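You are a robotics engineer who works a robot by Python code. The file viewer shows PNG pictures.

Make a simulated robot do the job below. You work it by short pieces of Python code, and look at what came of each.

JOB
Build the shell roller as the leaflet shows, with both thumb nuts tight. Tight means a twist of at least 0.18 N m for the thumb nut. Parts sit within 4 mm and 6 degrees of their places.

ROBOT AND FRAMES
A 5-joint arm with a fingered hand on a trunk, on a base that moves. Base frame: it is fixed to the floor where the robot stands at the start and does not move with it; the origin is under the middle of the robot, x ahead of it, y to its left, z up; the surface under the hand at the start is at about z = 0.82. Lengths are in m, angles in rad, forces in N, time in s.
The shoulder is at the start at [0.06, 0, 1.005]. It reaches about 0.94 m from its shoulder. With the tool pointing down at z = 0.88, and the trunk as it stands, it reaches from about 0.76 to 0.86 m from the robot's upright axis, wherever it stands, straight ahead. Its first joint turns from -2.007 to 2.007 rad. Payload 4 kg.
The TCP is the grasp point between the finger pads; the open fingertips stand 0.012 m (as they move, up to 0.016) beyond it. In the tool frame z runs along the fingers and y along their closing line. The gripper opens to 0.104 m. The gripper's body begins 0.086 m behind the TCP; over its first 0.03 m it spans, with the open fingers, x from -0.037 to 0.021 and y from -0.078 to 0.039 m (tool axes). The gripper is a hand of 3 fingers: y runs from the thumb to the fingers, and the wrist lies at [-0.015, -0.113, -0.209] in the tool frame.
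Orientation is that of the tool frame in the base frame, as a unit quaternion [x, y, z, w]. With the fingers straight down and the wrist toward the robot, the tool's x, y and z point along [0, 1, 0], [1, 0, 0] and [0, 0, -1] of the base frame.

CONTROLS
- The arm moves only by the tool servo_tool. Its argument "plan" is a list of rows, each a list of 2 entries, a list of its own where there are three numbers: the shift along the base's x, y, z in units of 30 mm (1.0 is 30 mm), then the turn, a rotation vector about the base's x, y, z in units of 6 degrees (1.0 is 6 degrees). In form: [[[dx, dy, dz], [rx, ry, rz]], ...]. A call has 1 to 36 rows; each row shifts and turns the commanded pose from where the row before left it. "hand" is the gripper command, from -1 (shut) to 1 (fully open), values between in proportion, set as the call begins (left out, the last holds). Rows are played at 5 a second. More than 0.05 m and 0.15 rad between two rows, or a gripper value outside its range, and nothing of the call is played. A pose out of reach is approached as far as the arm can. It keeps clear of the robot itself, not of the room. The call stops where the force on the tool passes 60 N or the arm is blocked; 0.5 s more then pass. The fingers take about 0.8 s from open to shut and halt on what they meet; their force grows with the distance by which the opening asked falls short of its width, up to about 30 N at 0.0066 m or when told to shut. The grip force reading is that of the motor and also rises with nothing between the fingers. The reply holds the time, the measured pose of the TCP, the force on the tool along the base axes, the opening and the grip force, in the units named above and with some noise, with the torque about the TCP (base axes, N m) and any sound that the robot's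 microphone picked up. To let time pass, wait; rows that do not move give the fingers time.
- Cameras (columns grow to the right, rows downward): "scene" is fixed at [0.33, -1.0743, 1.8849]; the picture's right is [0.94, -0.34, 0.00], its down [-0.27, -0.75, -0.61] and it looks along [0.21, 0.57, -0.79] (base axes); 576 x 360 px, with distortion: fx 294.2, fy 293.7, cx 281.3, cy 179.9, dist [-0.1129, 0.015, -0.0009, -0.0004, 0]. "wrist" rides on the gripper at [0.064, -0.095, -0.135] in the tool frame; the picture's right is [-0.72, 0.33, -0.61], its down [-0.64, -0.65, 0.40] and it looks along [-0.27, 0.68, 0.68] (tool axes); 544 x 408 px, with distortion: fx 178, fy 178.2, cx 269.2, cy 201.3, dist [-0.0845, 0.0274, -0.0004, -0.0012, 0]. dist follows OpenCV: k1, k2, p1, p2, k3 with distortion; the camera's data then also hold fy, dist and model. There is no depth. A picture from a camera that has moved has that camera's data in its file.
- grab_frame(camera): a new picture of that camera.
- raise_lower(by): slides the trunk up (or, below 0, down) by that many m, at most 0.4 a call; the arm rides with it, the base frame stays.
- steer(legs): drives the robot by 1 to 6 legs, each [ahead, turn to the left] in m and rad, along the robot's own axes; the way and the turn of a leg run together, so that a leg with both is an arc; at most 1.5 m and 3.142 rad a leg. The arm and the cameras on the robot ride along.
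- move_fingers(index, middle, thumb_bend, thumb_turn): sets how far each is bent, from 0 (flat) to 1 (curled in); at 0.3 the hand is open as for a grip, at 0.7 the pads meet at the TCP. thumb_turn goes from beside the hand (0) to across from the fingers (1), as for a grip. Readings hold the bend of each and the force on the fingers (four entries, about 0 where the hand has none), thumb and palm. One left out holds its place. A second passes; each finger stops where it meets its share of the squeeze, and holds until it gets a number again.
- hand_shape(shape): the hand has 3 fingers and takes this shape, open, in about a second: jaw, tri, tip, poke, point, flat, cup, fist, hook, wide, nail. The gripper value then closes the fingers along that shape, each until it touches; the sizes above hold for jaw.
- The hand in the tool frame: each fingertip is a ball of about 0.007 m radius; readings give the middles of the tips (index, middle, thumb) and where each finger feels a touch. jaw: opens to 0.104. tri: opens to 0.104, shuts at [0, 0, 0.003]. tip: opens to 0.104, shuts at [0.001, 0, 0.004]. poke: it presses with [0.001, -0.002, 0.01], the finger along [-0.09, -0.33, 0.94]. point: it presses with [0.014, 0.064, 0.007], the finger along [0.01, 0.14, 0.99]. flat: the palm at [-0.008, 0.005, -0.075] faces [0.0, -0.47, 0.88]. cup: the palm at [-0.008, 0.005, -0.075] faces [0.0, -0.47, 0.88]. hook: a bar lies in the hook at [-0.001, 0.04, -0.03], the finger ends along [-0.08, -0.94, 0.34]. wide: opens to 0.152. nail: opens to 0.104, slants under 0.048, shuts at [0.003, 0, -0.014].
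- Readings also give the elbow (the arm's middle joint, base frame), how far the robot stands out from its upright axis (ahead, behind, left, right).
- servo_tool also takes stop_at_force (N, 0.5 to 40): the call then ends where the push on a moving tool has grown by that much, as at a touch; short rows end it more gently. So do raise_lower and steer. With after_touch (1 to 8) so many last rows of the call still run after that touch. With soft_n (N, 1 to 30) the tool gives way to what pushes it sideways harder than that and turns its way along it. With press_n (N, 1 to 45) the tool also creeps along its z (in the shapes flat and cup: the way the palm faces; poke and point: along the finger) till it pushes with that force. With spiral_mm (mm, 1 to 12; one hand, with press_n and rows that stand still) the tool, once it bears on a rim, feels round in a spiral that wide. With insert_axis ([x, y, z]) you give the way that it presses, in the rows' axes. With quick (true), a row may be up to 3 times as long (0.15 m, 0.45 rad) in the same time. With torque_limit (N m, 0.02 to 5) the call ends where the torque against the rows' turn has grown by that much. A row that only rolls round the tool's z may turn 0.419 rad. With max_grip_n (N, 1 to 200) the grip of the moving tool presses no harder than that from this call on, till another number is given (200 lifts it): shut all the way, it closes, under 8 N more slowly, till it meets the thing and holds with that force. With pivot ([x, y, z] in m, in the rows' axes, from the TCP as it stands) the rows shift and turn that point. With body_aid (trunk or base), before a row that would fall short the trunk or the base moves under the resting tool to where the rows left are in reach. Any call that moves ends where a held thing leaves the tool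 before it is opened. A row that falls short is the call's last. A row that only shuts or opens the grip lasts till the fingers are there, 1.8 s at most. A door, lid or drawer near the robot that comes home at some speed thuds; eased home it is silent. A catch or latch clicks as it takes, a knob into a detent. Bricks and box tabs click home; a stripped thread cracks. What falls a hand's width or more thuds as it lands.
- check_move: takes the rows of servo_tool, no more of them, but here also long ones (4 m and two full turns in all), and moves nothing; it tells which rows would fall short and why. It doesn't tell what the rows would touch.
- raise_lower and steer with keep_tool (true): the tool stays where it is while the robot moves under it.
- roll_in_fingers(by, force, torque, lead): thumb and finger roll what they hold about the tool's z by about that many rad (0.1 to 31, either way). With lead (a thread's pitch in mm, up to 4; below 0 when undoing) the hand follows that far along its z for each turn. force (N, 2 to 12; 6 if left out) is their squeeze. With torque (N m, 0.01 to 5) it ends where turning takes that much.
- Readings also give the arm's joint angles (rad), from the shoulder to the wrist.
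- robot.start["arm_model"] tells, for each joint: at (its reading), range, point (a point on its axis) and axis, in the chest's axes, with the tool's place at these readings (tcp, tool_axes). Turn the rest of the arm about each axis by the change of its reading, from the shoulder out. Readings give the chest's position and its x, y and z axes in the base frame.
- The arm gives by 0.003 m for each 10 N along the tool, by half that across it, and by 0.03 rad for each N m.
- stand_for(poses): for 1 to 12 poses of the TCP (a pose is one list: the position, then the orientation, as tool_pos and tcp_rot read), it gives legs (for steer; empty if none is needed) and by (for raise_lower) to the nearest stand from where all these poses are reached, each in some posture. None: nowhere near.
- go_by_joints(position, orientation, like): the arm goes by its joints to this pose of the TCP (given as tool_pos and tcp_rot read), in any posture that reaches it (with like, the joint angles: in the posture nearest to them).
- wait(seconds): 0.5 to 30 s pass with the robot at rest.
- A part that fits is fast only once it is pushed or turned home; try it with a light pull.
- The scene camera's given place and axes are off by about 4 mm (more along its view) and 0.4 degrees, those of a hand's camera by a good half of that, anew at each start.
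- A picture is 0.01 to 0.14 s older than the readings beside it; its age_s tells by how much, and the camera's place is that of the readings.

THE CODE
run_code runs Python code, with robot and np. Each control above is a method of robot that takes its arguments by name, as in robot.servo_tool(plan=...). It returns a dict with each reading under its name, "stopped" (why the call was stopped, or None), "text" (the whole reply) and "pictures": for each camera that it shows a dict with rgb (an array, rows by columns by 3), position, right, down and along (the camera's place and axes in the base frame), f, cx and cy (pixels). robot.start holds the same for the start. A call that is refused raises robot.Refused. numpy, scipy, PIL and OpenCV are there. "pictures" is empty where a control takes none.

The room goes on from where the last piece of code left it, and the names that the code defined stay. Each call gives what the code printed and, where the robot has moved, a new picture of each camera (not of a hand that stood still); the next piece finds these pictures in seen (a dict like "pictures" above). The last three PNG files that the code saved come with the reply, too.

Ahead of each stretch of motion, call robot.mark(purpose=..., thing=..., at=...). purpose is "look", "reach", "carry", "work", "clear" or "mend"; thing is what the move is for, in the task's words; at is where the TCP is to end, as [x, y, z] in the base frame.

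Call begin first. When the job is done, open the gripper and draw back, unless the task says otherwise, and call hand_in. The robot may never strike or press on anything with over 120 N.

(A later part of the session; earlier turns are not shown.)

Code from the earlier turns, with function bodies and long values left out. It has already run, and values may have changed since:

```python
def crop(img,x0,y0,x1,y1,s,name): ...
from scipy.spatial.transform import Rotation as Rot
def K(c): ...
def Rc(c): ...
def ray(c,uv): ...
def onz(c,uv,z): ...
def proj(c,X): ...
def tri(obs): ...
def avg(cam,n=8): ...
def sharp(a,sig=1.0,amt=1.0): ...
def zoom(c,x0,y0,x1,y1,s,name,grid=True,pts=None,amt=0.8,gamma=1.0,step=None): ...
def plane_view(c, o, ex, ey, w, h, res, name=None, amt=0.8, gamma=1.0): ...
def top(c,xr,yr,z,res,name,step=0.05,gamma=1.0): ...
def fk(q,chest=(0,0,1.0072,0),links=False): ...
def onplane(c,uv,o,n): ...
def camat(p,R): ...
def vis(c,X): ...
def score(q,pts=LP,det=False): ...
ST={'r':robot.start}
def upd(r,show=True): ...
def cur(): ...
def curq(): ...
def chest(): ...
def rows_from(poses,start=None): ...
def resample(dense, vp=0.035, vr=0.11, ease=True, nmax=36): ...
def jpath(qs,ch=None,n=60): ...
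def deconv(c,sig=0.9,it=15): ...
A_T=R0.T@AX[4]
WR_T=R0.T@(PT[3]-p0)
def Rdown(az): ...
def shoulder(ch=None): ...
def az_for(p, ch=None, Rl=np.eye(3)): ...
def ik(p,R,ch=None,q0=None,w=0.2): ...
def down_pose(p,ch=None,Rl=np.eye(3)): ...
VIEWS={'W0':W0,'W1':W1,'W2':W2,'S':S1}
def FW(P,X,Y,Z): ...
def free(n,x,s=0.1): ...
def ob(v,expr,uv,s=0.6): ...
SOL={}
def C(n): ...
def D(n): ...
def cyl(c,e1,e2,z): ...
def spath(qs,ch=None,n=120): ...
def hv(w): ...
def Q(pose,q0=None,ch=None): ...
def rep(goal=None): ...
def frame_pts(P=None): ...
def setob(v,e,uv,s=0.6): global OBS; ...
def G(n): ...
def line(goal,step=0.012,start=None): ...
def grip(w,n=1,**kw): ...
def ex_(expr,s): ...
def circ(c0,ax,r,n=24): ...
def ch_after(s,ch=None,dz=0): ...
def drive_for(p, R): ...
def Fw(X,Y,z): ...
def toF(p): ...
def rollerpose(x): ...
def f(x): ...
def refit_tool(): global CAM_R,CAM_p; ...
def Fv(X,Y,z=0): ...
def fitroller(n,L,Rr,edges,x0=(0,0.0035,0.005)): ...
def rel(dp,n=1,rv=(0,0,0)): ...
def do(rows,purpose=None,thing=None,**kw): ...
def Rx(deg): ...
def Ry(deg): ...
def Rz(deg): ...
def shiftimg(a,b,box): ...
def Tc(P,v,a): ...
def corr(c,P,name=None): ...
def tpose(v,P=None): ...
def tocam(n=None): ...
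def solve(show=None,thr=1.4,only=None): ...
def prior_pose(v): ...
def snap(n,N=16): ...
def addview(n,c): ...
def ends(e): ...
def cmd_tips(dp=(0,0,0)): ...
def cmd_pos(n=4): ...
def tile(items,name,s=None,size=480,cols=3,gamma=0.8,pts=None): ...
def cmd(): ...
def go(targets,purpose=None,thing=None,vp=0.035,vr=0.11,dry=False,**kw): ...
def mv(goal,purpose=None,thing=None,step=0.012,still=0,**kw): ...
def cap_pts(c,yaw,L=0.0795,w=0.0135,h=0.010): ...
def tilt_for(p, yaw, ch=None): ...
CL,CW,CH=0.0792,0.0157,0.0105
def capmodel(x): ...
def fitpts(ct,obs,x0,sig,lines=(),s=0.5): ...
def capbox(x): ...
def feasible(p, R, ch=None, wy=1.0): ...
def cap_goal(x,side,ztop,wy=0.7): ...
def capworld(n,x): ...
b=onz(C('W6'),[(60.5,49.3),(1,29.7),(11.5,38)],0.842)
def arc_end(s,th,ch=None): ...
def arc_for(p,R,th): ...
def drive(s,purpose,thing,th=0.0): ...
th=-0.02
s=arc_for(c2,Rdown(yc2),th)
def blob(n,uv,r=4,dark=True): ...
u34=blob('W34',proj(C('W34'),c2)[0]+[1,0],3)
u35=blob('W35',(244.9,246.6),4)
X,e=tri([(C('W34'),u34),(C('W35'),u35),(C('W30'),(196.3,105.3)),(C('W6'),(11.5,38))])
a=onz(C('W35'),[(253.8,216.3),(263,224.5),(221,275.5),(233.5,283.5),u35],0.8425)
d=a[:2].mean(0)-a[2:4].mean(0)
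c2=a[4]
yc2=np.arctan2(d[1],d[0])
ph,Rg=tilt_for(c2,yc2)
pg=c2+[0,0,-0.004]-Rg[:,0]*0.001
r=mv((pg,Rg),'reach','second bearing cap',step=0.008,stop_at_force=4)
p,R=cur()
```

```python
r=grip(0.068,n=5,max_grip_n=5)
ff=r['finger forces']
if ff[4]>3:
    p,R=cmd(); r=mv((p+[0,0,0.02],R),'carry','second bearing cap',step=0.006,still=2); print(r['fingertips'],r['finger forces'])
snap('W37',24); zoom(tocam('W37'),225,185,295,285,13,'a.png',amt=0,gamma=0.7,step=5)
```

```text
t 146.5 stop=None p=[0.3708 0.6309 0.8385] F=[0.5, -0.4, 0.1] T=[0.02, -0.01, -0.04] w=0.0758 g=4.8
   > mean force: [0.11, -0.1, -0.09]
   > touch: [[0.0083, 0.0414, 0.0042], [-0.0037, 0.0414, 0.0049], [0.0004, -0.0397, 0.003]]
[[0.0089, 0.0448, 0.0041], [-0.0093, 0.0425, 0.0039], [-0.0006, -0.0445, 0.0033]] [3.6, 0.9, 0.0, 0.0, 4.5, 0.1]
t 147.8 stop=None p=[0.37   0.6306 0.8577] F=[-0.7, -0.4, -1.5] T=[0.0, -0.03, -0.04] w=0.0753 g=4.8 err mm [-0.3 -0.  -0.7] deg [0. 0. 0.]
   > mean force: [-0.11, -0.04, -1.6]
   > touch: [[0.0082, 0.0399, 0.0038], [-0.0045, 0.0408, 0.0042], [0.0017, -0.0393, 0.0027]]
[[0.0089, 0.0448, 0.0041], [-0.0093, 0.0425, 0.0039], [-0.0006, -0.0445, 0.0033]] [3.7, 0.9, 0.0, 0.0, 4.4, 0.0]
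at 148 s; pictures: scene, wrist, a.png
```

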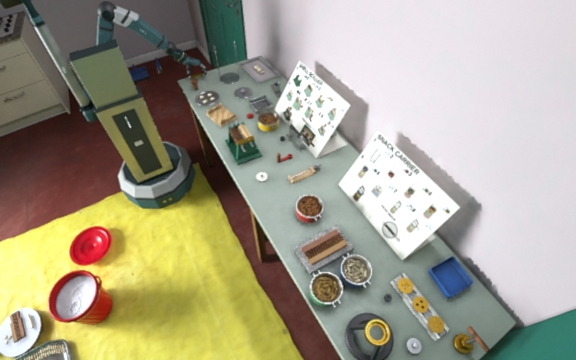

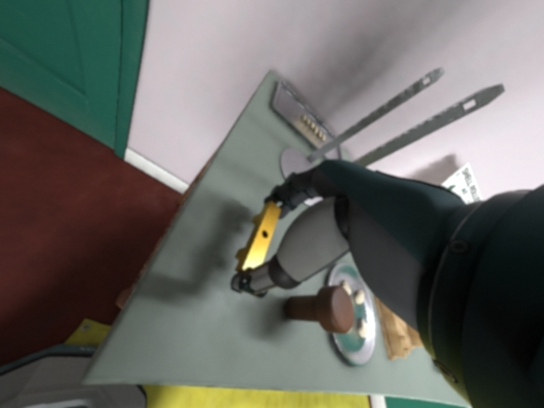

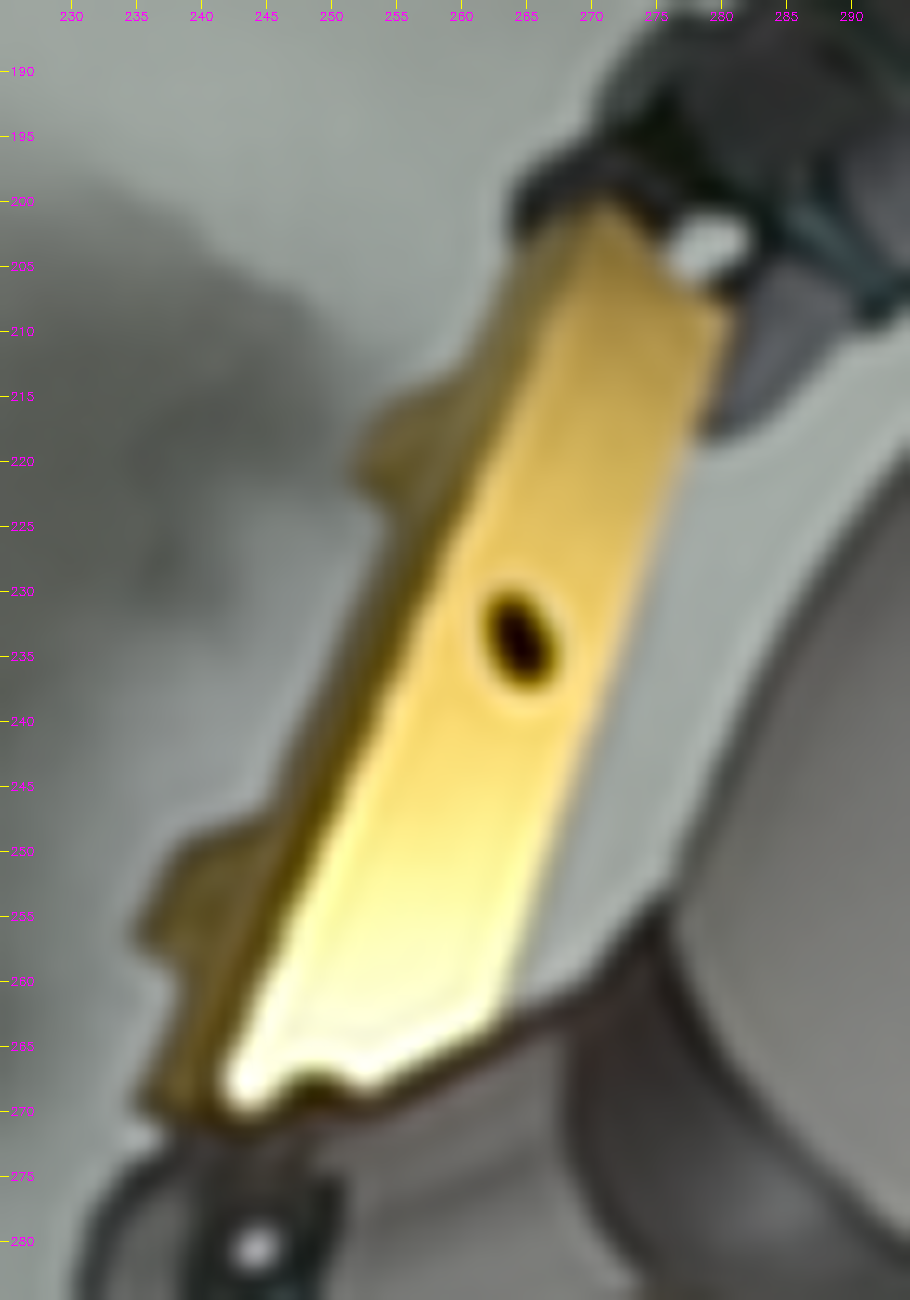

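```python
ct=tocam('W37')
xc=fitpts(ct,[((0,0,0),blob('W37',(264.4,233.7),4)),((CW/2,CL/2,0),(270.8,199.3)),((-CW/2,CL/2,0),(281,208)),((CW/2,-CL/2,CH),(234.8,269.8)),((CW/2,-CL/2,0),(240.7,268))],np.array([0.002,0.0005,-0.004,0,0.035,-0.04]),np.array([0.003,0.0008,0.001,0.02,0.04,0.05]),lines=[((-CW/2,CL/2,0),(-CW/2,-CL/2,0),(263.5,260))])
_,_,(pg,Rg)=cap_goal(xc,1,0.985); s=arc_for(pg,Rg,0); print(s)
p,R=cur()
go([(p+[0,0,0.04],R),(np.array([p[0],p[1],1.0]),R)],'carry','second bearing cap',vp=0.028)
drive(s*1.01,'carry','second bearing cap')
g,v,_=cap_goal(xc,1,0.981); print('off by deg',v,'drive left',drive_for(pg,Rg),ST['r']['finger forces'])
if np.abs(v).max()<2.2:
    go([(g[0]+[0,0,0.014],g[1]),g],'carry','second bearing cap',vp=0.02)
snap('W38',24); print(capworld('W38',xc))
ct=tocam('W38')
zoom(D('W38'),190,160,370,340,7,'a.png',amt=0,gamma=0.7,pts=np.r_[proj(ct,capbox(xc)),proj(C('W38'),frame_pts())])
```

```text
pos mm [ 1.8  0.7 -5.1] +- [0.4 0.4 0.7] rot deg [-0.9  0.3 -3.2] +- [0.7 1.7 0.4] res [-0.1 -0.7 -0.2  0.5  0.2  0.6  0.2 -0.   1.1  0.5 -0.1  0.2 -1.1 -0.8 -0.7 -0.3 -1.7]
-0.6980586204621849
t 149.8 stop=None p=[0.3703 0.6309 1.0014] F=[-0.2, 0.0, -1.4] T=[-0.03, -0.04, 0.02] w=0.0730 g=5.2 err mm [0.3 0.4 1.4] deg [-0.1  0.  -0.1]
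   > touch: [[0.0083, 0.0397, 0.0049], [-0.0036, 0.0407, 0.0032], [0.0016, -0.0388, 0.0027]]
t 153.6 stop=None p=[ 0.4913 -0.0603  1.0012] F=[0.1, -0.4, -1.5] T=[0.0, 0.0, -0.01] w=0.0738 g=5.2
   > touch: [[0.0082, 0.0413, 0.0043], [-0.0018, 0.0408, 0.003], [0.0013, -0.0393, 0.003]]
chest [ 0.0026 -0.0977  1.0073  1.7442] planned [ 0.0037 -0.1011  1.007   1.7458]
off by deg [0.1471 0.0082 0.201 ] drive left 0.0036221349118172735 [3.9, 0.9, 0.0, 0.1, 4.3, 0.0]
t 156.0 stop=None p=[0.4781 0.0039 0.9763] F=[0.3, -0.3, -1.8] T=[0.03, 0.0, -0.02] w=0.0738 g=4.9 err mm [-1.2  0.2  0.4] deg [-0.2  0.3  0. ]
   > touch: [[0.0079, 0.0405, 0.0037], [-0.0022, 0.0406, 0.003], [0.0008, -0.0387, 0.0034]]
[[-0.0015  0.0607  0.9811]
 [-0.0015  0.0607  0.9706]
 [ 0.02    0.0608  0.9635]
 [-0.023   0.0606  0.9637]]
at 156 s; pictures: scene, wrist, a.png
```

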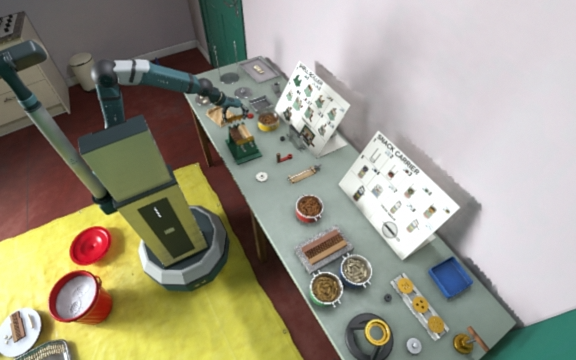

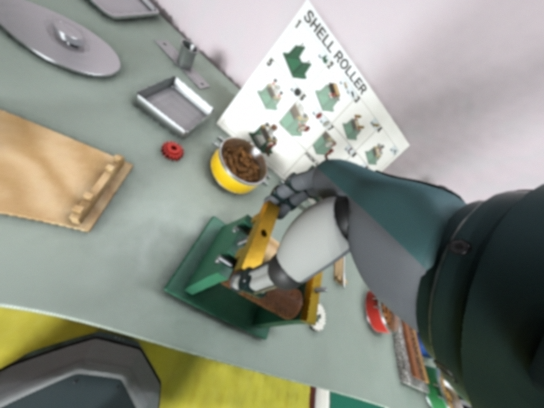

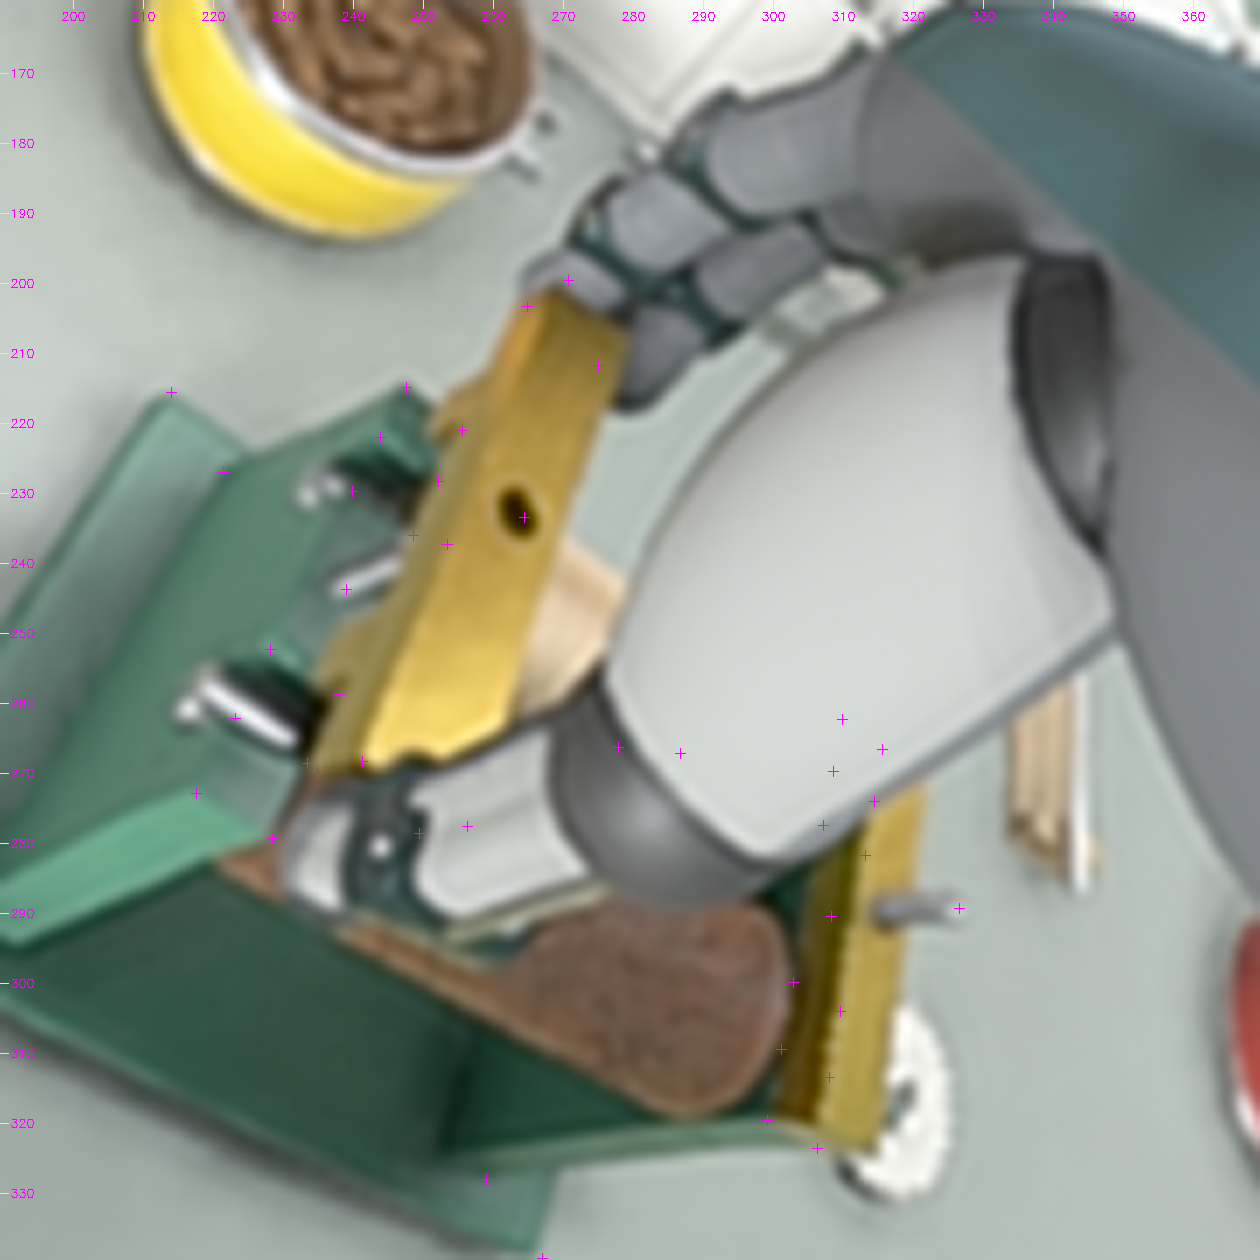

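```python
for e,uv in [('F(Xt,Yo,H)',(247.5,214)),('F(-Xt,Yo,H)',(217.3,272.5)),('F(-Xt,Yi,H)',(228,279.5)),('F(0,(Yi+Yo)/2,H)',(238.8,243.8)),('F(0,-(Yi+Yo)/2,Hs)',(325.8,289.5)),('F(Lx,Ly,tb)',(213.5,215.3))]: setob('W38',e,uv)
solve(only=['W38'])
xc2=fitpts(ct,[((0,0,0),blob('W38',(263.3,232.5),4)),((CW/2,CL/2,0),(269.3,199.5)),((-CW/2,CL/2,0),(279.5,207.3)),((CW/2,-CL/2,CH),(233.8,269.5)),((CW/2,-CL/2,0),(240.3,267.5))],xc,np.array([0.002,0.0006,0.0006,0.015,0.04,0.03]),lines=[((-CW/2,CL/2,0),(-CW/2,-CL/2,0),(262.3,260))])
w=capworld('W38',xc2); print(w); tp,tR=tpose('W38')
err=np.array([0,(SOL['Yi']+SOL['Yo'])/2])-w[1,:2]; print(err,'cmd-true',cmd_pos()-tp)
goal=tp+Fv(*err,-0.004); R=cur()[1]
r=mv([(goal,R),(goal+[0,0,-0.039],R)],'carry','second bearing cap',step=0.004,stop_at_force=3.5,still=1)
p,R=cur(); c,Rr=capmodel(xc2); print('hole top now',toF(p+R@c))
snap('W39'); zoom(D('W39'),190,160,330,310,9,'a.png',amt=0,gamma=0.7,pts=proj(C('W39'),frame_pts()))
```

```text
rms 0.31 extra [-1.2  0.1 -0.2  0.5 -1.  -1. ]
W38x=0.0001(0.3), W38rx=-0.0004(1.4), W38y=-0.0003(0.3), W38ry=0.0000(1.4), W38z=0.0001(0.5), W38rz=0.0001(1.4)
pos mm [ 3.   0.6 -5. ] +- [0.3 0.3 0.5] rot deg [-0.3 -0.4 -3.5] +- [0.6 1.7 0.4] res [-0.1 -0.1 -0.  -0.9  0.7  0.7  0.7 -0.   0.2  0.5  0.6 -0.2  0.2  0.7 -0.3 -0.2 -1.3]
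[[-0.0015  0.0616  0.981 ]
 [-0.0016  0.0615  0.9705]
 [ 0.0197  0.0616  0.9632]
 [-0.0233  0.0611  0.9639]]
[ 0.0016 -0.0007] cmd-true [ 0.0015  0.0004 -0.0001]
t 159.1 stop=stopped in row 13: the force on the tool changed by as much as was asked; the commanded pose now lies on the row's line, as far along as the tool got p=[0.4796 0.0027 0.939 ] F=[-0.5, 0.4, -0.7] T=[0.0, -0.01, -0.02] w=0.0733 g=5.2 err mm [0.  0.  5.9] deg [ 0.1 -0.1 -0. ]
   > touch: [[0.0081, 0.0396, 0.0049], -, [0.0009, -0.0381, 0.0031]]
   > stopped in row 13: the force on the tool changed by as much as was asked; the commanded pose now lies on the row's line, as far along as the tool got
hole top now [0.0002 0.0609 0.9439]
at 159 s; pictures: scene, wrist, a.png
```

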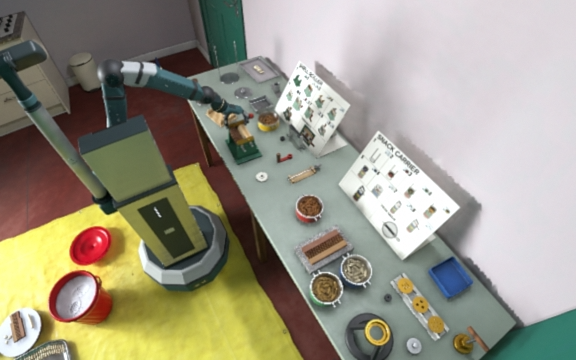

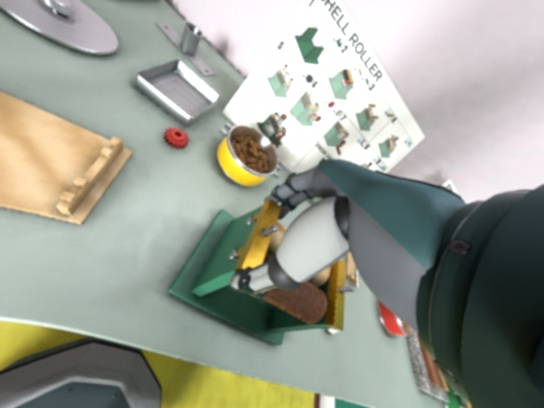

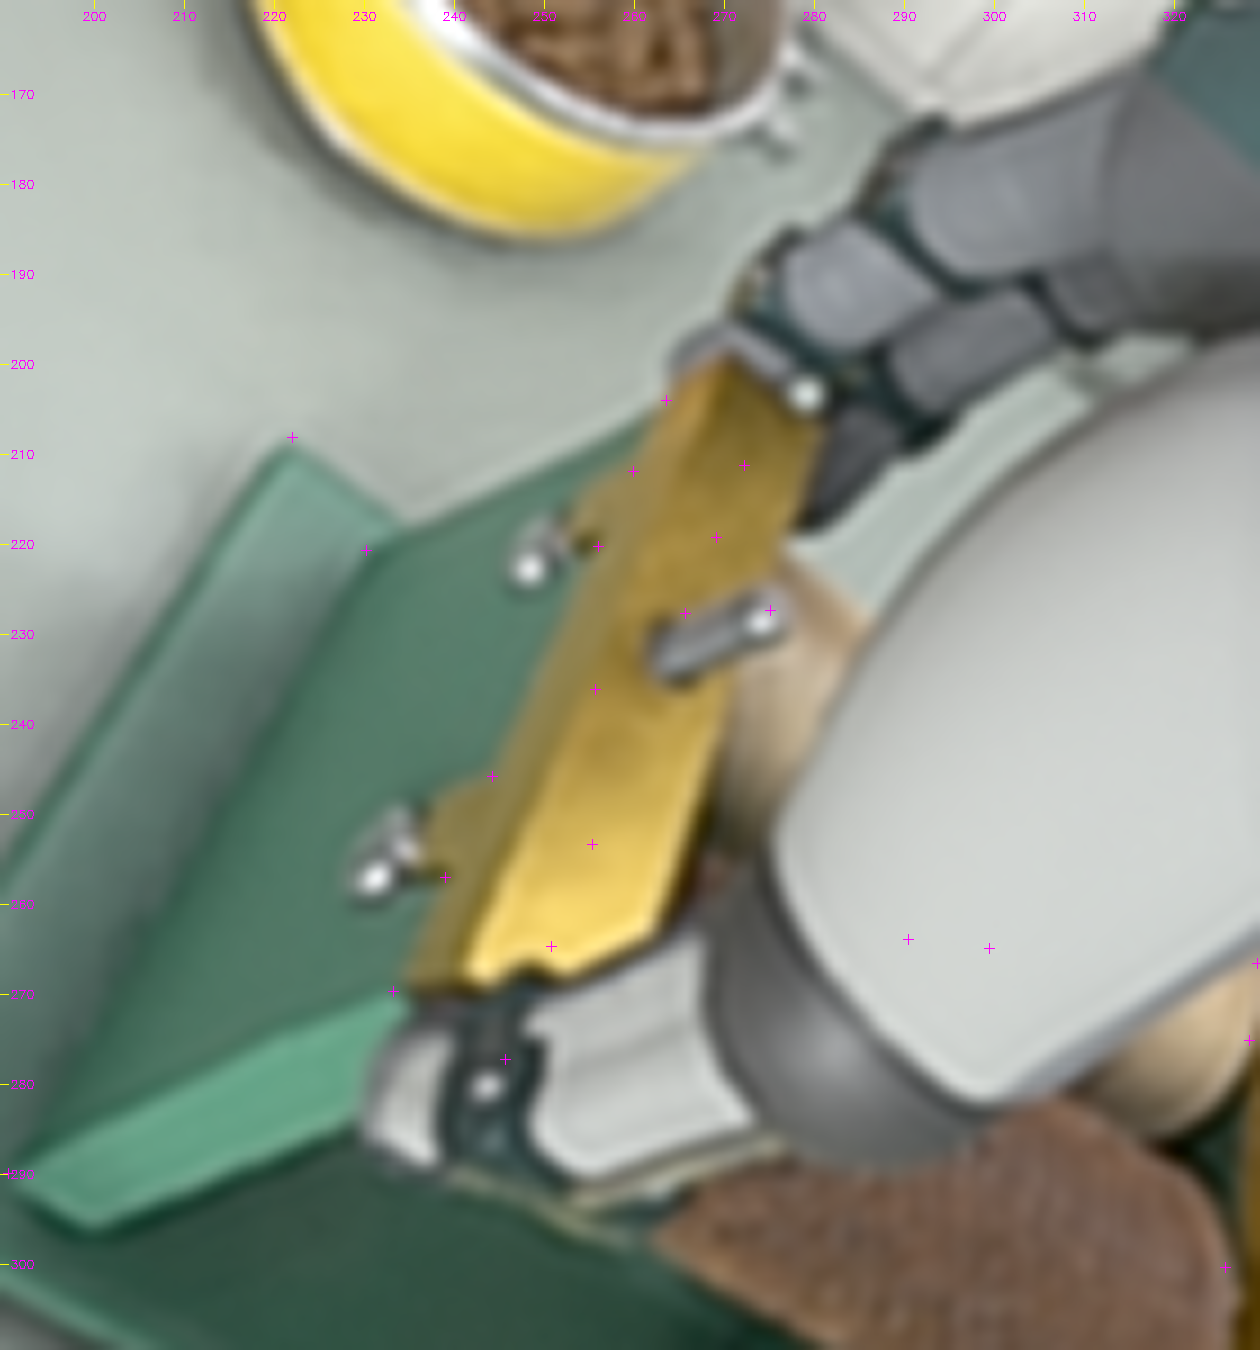

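```python
p,R=cur()
robot.mark(purpose='clear',thing='second bearing cap',at=list(map(float,p+[0,0,0.08])))
grip(0.097)
go([(p+[0,0,0.035],R),down_pose([p[0],p[1]+0.01,1.025])],vp=0.03)
snap('W40')
X=[0.797,0.337,0.85]
tile([('W16',X,55),('W17',X,65),('W33',X,55),('W38',X,36),('W40',X,36),('W40',Fw(0,0,0.94),70)],'a.png')
```

```text
t 160.9 stop=None p=[0.4804 0.004  0.937 ] F=[-1.1, 0.1, 0.3] T=[0.0, 0.0, 0.03] w=0.0959 g=0.0
   > mean force: [-0.06, 0.23, -0.32]
[[0.009, 0.0559, 0.0036], [-0.0078, 0.0553, 0.0037], [0.0006, -0.0572, 0.0025]] [0.0, 0.0, 0.0, 0.1, 0.0, 0.1]
t 162.2 stop=None p=[0.4803 0.013  1.024 ] F=[-0.1, 0.2, -1.0] T=[0.01, -0.01, 0.02] w=0.0960 g=0.0 err mm [ 0.7  0.3 -1. ] deg [-0.1  0.2 -0. ]
at 162 s; pictures: scene, wrist, a.png
```

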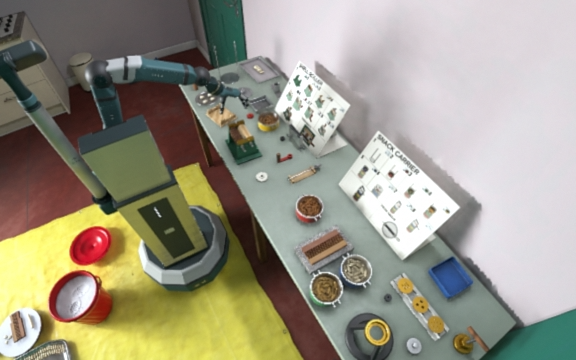

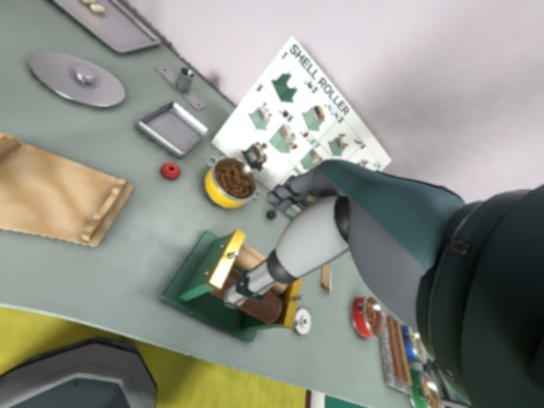

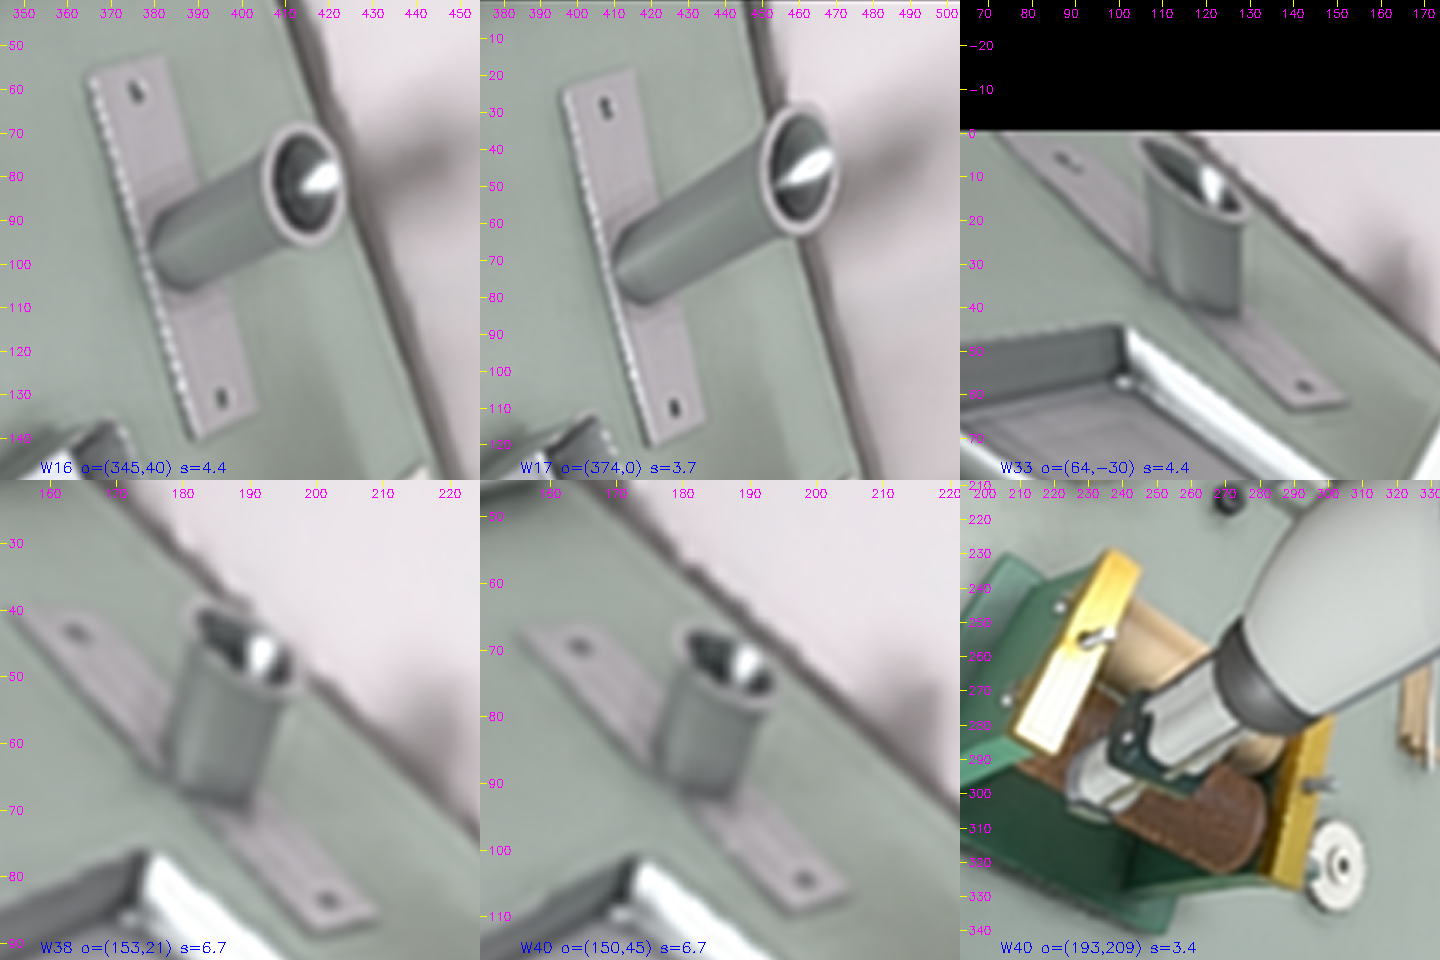

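```python
hl,e1=tri([(C('W16'),(376.3,60.3)),(C('W17'),(408.3,28.5)),(C('W38'),(163.7,43.3)),(C('W40'),(164.3,69.3))])
hr,e2=tri([(C('W16'),(395.8,130.6)),(C('W17'),(427,110.3)),(C('W38'),(201.7,83.6)),(C('W40'),(198.2,104.4))])
tt,e3=tri([(C('W16'),(414,81.6)),(C('W17'),(460,45)),(C('W38'),(189.3,45.5)),(C('W40'),(186.3,71.8))])
print(hl,e1,hr,e2,tt,e3); d=hl-hr; ypl=np.arctan2(-d[0],d[1]); print(np.linalg.norm(d),np.degrees(ypl),(hl+hr)/2)
print('corners',onz(C('W17'),[(395.5,23.5),(415,18),(435,113.5),(420.5,120.5)],hl[2]))
print('tube rim',onz(C('W17'),[(460,26.7),(460,63.3)],tt[2]),onz(C('W16'),[(413,67.3),(415,96)],tt[2]))
print(cyl(C('W16'),[(381,88),(404,74)],[(388,106.5),(410,96)],0.85))
pP=np.r_[(hl+hr)[:2]/2,tt[2]-0.018]
for s,th in [(0.30,-0.6),(0.28,-0.8),(0.25,-1.0),(0.33,-0.7),(0.35,-0.6),(0.4,-0.5)]:
    ch=arc_end(s,th); az=az_for(pP,ch); q,e1,e2=ik(pP,Rdown(az),ch,q0=[1,1,1,0.5,0]); q2,e3,e4=ik(pP+[0,0,0.13],Rdown(az),ch,q0=q)
    Rp=Rdown(az+SOL['yaw']-ypl)
    print(s,th,ch.round(3),'u %.3f'%(ch[0]*.987+ch[1]*.162),'dist %.3f'%np.linalg.norm((pP-shoulder(ch))[:2]),'az %.1f'%np.degrees(az),q.round(2),round(e1,4),round(e3,4),'place drive %.3f'%drive_for(Fw(0,0,1.0),Rp))
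```

```text
[0.7988 0.4053 0.8249] [array([-1.3,  0.7]), array([0.1, 0.2]), array([ 0.5, -0.2]), array([-0. , -0.4])] [0.7983 0.2838 0.8245] [array([-1. ,  0.3]), array([-0. ,  0.1]), array([ 0.3, -0.3]), array([ 0.1, -0.1])] [0.7986 0.3453 0.8707] [array([-0.9,  0.2]), array([0.4, 0.2]), array([-0.2, -0.1]), array([ 0.4, -0.2])]
0.12148405679088221 -0.2691535987283536 [0.7986 0.3446 0.8247]
corners [[0.7753 0.4165 0.8249]
 [0.8165 0.4159 0.8249]
 [0.8153 0.2734 0.8249]
 [0.7765 0.2739 0.8249]]
tube rim [[0.8014 0.365  0.8707]
 [0.7936 0.3254 0.8707]] [[0.8058 0.3645 0.8707]
 [0.7954 0.3251 0.8707]]
(array([0.7883, 0.3441, 0.85  ]), np.float64(0.016204039036720363), array([-0.0274, -0.0116, -0.9996]))
0.3 -0.6 [0.04  0.195 1.007 1.144] u 0.071 dist 0.740 az 6.2 [ 1.04  0.91  1.11  0.47 -0.  ] 0.0 0.0 place drive -0.141
0.28 -0.8 [0.064 0.167 1.007 0.944] u 0.090 dist 0.711 az 9.2 [ 0.78  0.82  1.29  0.39 -0.  ] 0.0 0.0 place drive -0.167
0.25 -1.0 [0.08  0.129 1.007 0.744] u 0.099 dist 0.697 az 13.3 [ 0.51  0.78  1.36  0.36 -0.  ] 0.0 0.0 place drive -0.203
0.33 -0.7 [0.059 0.22  1.007 1.044] u 0.094 dist 0.713 az 4.6 [ 0.96  0.82  1.28  0.4  -0.  ] 0.0 0.0 place drive -0.128
0.35 -0.6 [0.046 0.244 1.007 1.144] u 0.085 dist 0.729 az 2.4 [ 1.1   0.87  1.18  0.44 -0.  ] 0.0 0.0 place drive -0.110
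0.4 -0.5 [0.033 0.296 1.007 1.244] u 0.081 dist 0.746 az -1.8 [ 1.28  0.94  1.07  0.49 -0.  ] 0.0 0.0 place drive -0.073
at 162 s; pictures: none, as the robot has not moved
```

```python
pP=np.array([0.7986,0.3448,0.856])
drive(0.35,'reach','feed plate',-0.6)
snap('W41')
go([down_pose([0.66,0.16,1.01]),down_pose(pP+[-0.008,-0.012,0.08]),down_pose(pP+[0,0,0.045])],'reach','feed plate',hand=hv(0.062))
snap('W42'); print(curq(),chest())
def plate_pts(c,yaw):
    R=Rot.from_euler('z',yaw).as_matrix(); L=[[0,0.06075,0],[0,-0.06075,0]]+[[a*0.02,b*0.0712,0] for a in(1,-1) for b in (1,-1)]
    return np.r_[np.array(L),circ([0,0,0.046],[0,0,1],0.0205,16)]@R.T+c
zoom(D('W42'),150,150,350,330,7,'a.png',amt=0,gamma=0.8,pts=proj(C('W42'),plate_pts((hl+hr)/2,ypl)))
```

```text
t 164.5 stop=None p=[0.5015 0.06   1.0245] F=[0.0, -0.2, 1.0] T=[-0.04, -0.02, 0.01] w=0.0960 g=0.2
chest [0.0494 0.249  1.0066 1.123 ] planned [0.0461 0.2438 1.0073 1.1442]
t 168.0 stop=None p=[0.7978 0.3461 0.903 ] F=[-0.1, 0.3, 0.0] T=[-0.04, 0.01, -0.01] w=0.0629 g=0.0 err mm [-0.8  1.3  2. ] deg [-0.1  0.1 -0. ]
[1.086 0.801 1.175 0.524 0.002] [0.0502 0.25   1.0059 1.1225]
at 168 s; pictures: scene, wrist, a.png
```

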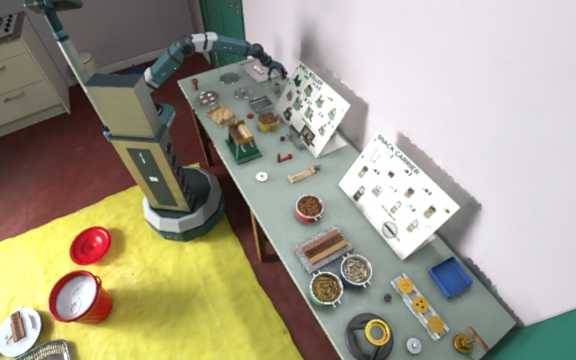

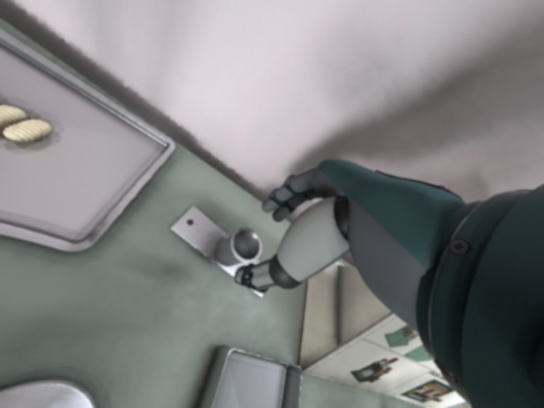

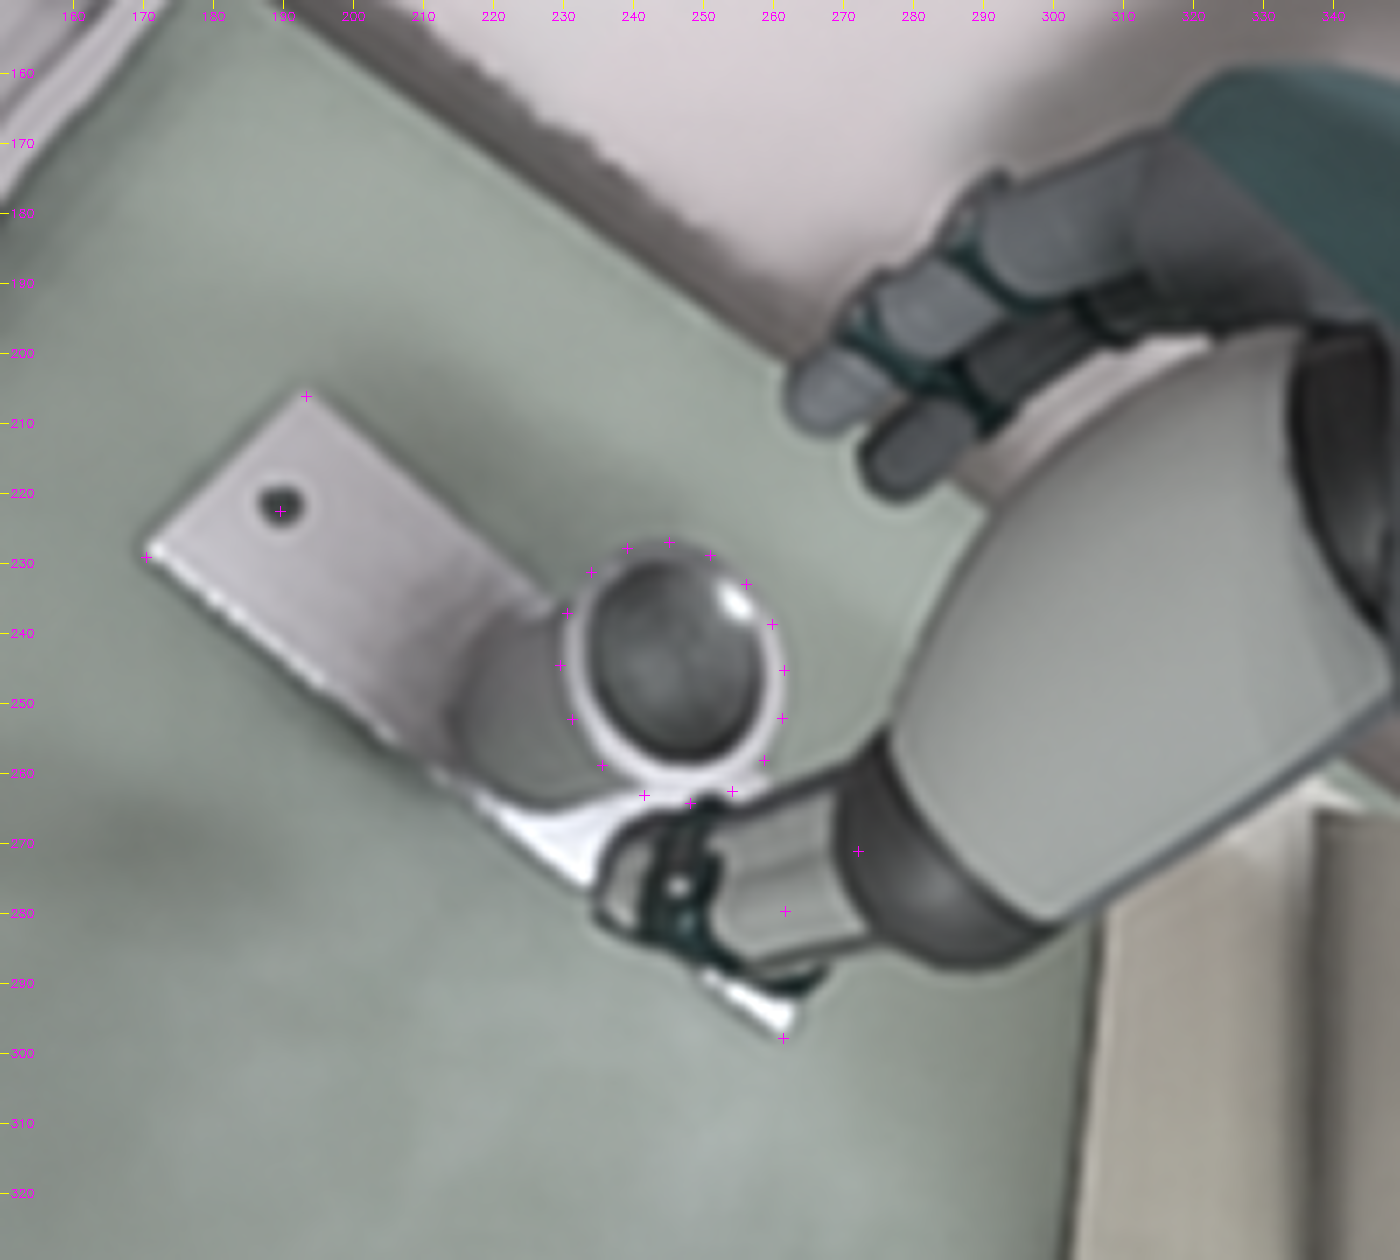

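```python
r=mv(down_pose([0.7987,0.345,0.857]),'reach','feed plate',step=0.008,stop_at_force=5)
if not r['stopped']:
    grip(0.02,n=3,max_grip_n=15)
    snap('W43')
    p,R=cmd(); r=mv((p+[0,0,0.03],R),'carry','feed plate',step=0.008,still=2); print(r['fingertips'],r['finger forces'])
    snap('W44',24)
    tile([('W43',tpose('W43')[0]+[0,0,-0.025],70),('W44',tpose('W44')[0]+[0,0,-0.025],70)],'a.png',size=720,cols=2,pts=plate_pts((hl+hr)/2,ypl))
```

```text
t 170.4 stop=None p=[0.7979 0.3449 0.8573] F=[-0.5, -0.1, -0.7] T=[0.03, -0.02, 0.01] w=0.0629 g=0.1 err mm [-0.8 -0.1  0.3] deg [-0.1  0.1  0.1]
t 172.0 stop=None p=[0.7979 0.3447 0.8573] F=[-0.3, -0.2, -0.7] T=[0.02, -0.02, -0.03] w=0.0279 g=15.0
   > mean force: [0.22, 0.24, 0.15]
   > touch: [[0.0077, 0.0157, 0.0041], [-0.0069, 0.0157, 0.0039], [0.0002, -0.0185, 0.0027]]
[[0.0083, 0.0203, 0.0041], [-0.009, 0.0202, 0.004], [0.0003, -0.0239, 0.0032]] [7.0, 8.0, 0.1, 0.0, 14.8, 0.0]
t 173.3 stop=None p=[0.7983 0.3451 0.8878] F=[0.1, -0.4, -1.2] T=[0.0, 0.0, 0.01] w=0.0274 g=14.9 err mm [0.  0.  0.7] deg [0. 0. 0.]
   > mean force: [-0.81, -0.01, -1.32]
   > touch: [[0.0078, 0.0149, 0.0043], [-0.007, 0.0161, 0.004], [0.0001, -0.0188, 0.0028]]
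[[0.0083, 0.0203, 0.0041], [-0.008, 0.0207, 0.0035], [0.0003, -0.0239, 0.0032]] [6.8, 7.7, 0.0, 0.1, 14.4, 0.1]
at 173 s; pictures: scene, wrist, a.png
```

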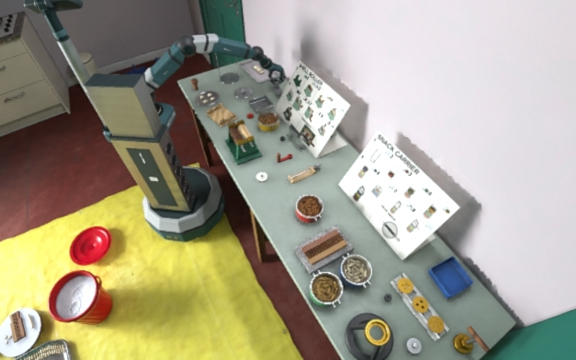

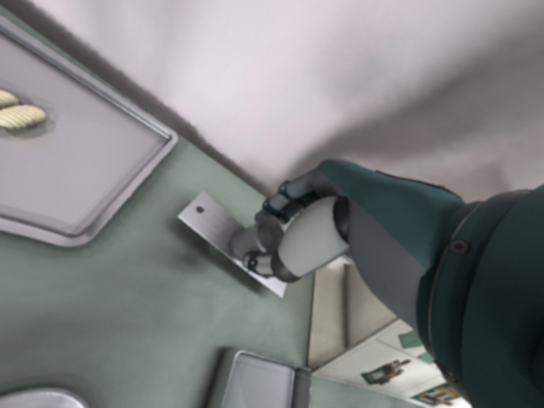

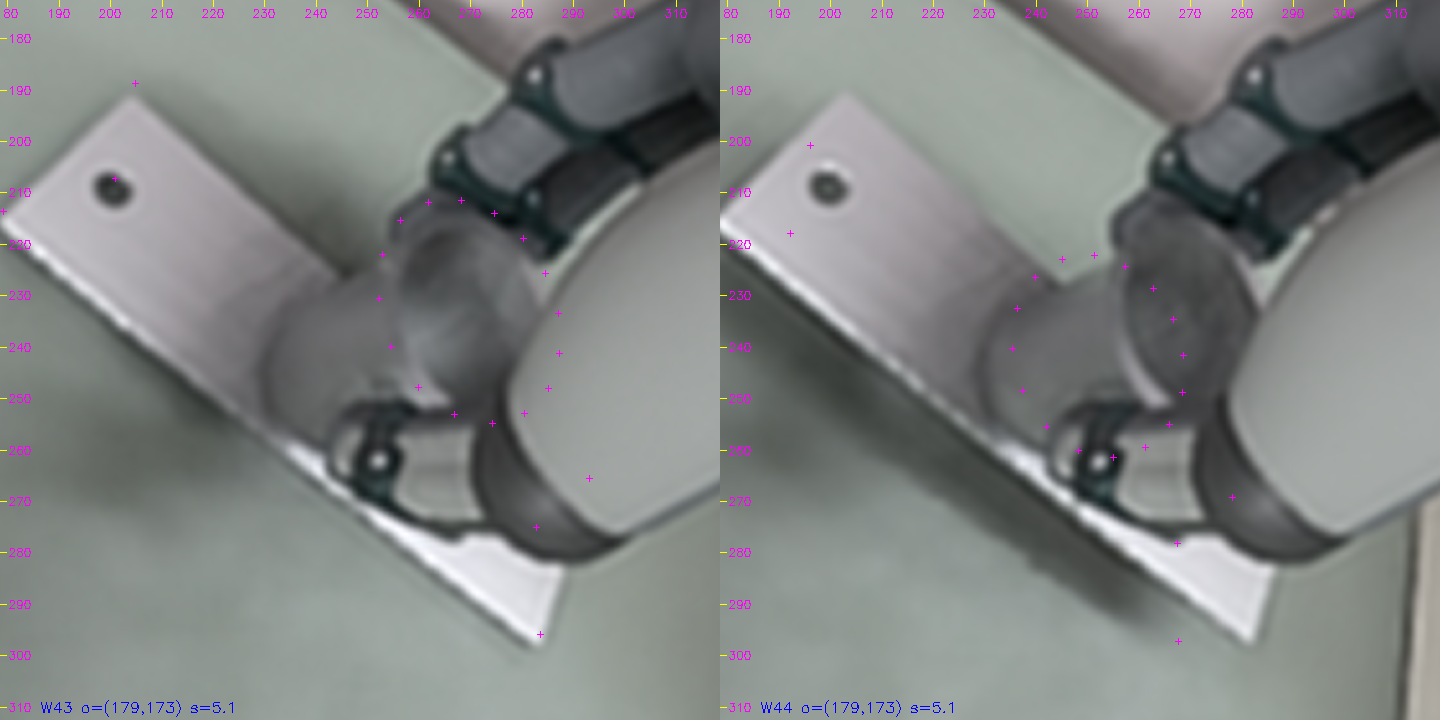

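```python
zoom(tocam('W44'),170,180,300,310,10,'a.png',amt=0,gamma=0.9)
tp,tR=tpose('W43'); a=onz(C('W43'),[blob('W43',(200.3,209.3),4),(204.3,190.3),(177.8,215.3),(283.7,298.7)],0.8247); print(a); print((a-tp)@tR)
PL=[(0.06075,0,0),(0.0715,0.02,0),(0.0715,-0.02,0),(-0.0715,-0.02,0)]
ct=tocam('W43'); xp0=fitpts(ct,list(zip(PL,[blob('W43',(200.3,209.3),4),(204.3,190.3),(177.8,215.3),(283.7,298.7)])),np.array([0,-0.001,0.0326,0,0,0.03]),np.array([0.002,0.002,0.0007,0.01,0.005,0.05]))
ct=tocam('W44'); xp=fitpts(ct,list(zip(PL,[blob('W44',(199.5,209),4),(203.3,190.3),(177,215.3),(282.3,298.3)])),xp0,np.array([0.001,0.001,0.0007,0.03,0.03,0.02]))
def plate_goal(x,z,wy=3):
    c,Rc_=capmodel(x); R=Rdown(SOL['yaw'])@Rc_.T; h=Fw(0,0,z)
    Rn,v=feasible(h-R@c,R,wy=wy); return (h-Rn@c,Rn),v,(h-R@c,R)
_,_,(pg,Rg)=plate_goal(xp,0.975)
ch=arc_end(-0.35,0.61); w=pg+Rg@WR_T; a_=Rg@A_T; n=np.array([-a_[1],a_[0],0]); s2=float(((w-shoulder(ch))@n)/(np.array([np.cos(ch[3]),np.sin(ch[3]),0])@n)); print(ch,s2)
```

```text
[[0.7963 0.4043 0.8247]
 [0.8169 0.415  0.8247]
 [0.7767 0.4156 0.8247]
 [0.7757 0.2721 0.8247]]
[[ 0.0599  0.0006  0.0327]
 [ 0.0698  0.0215  0.0327]
 [ 0.072  -0.0186  0.0327]
 [-0.0714 -0.0249  0.0328]]
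pos mm [-0.6 -1.9 32.6] +- [0.3 0.4 0.5] rot deg [-0.  -0.   2.5] +- [0.5 0.3 0.3] res [ 0.  -0.7 -0.4  0.1  0.4  0.4 -0.1  0.  -0.3 -0.4 -0.  -0.  -0.   0.3]
pos mm [ 0.1 -2.2 33.1] +- [0.3 0.4 0.6] rot deg [-0.   0.6  2.3] +- [1.4 0.9 0.4] res [ 0.1 -0.3 -0.  -0.5  0.1  0.3  0.5  0.3  0.7 -0.3  0.7 -0.   0.4 -0.3]
[ 0.0012 -0.0911  1.0059  1.7325] -0.10466550493606315
at 173 s; pictures: a.png
```

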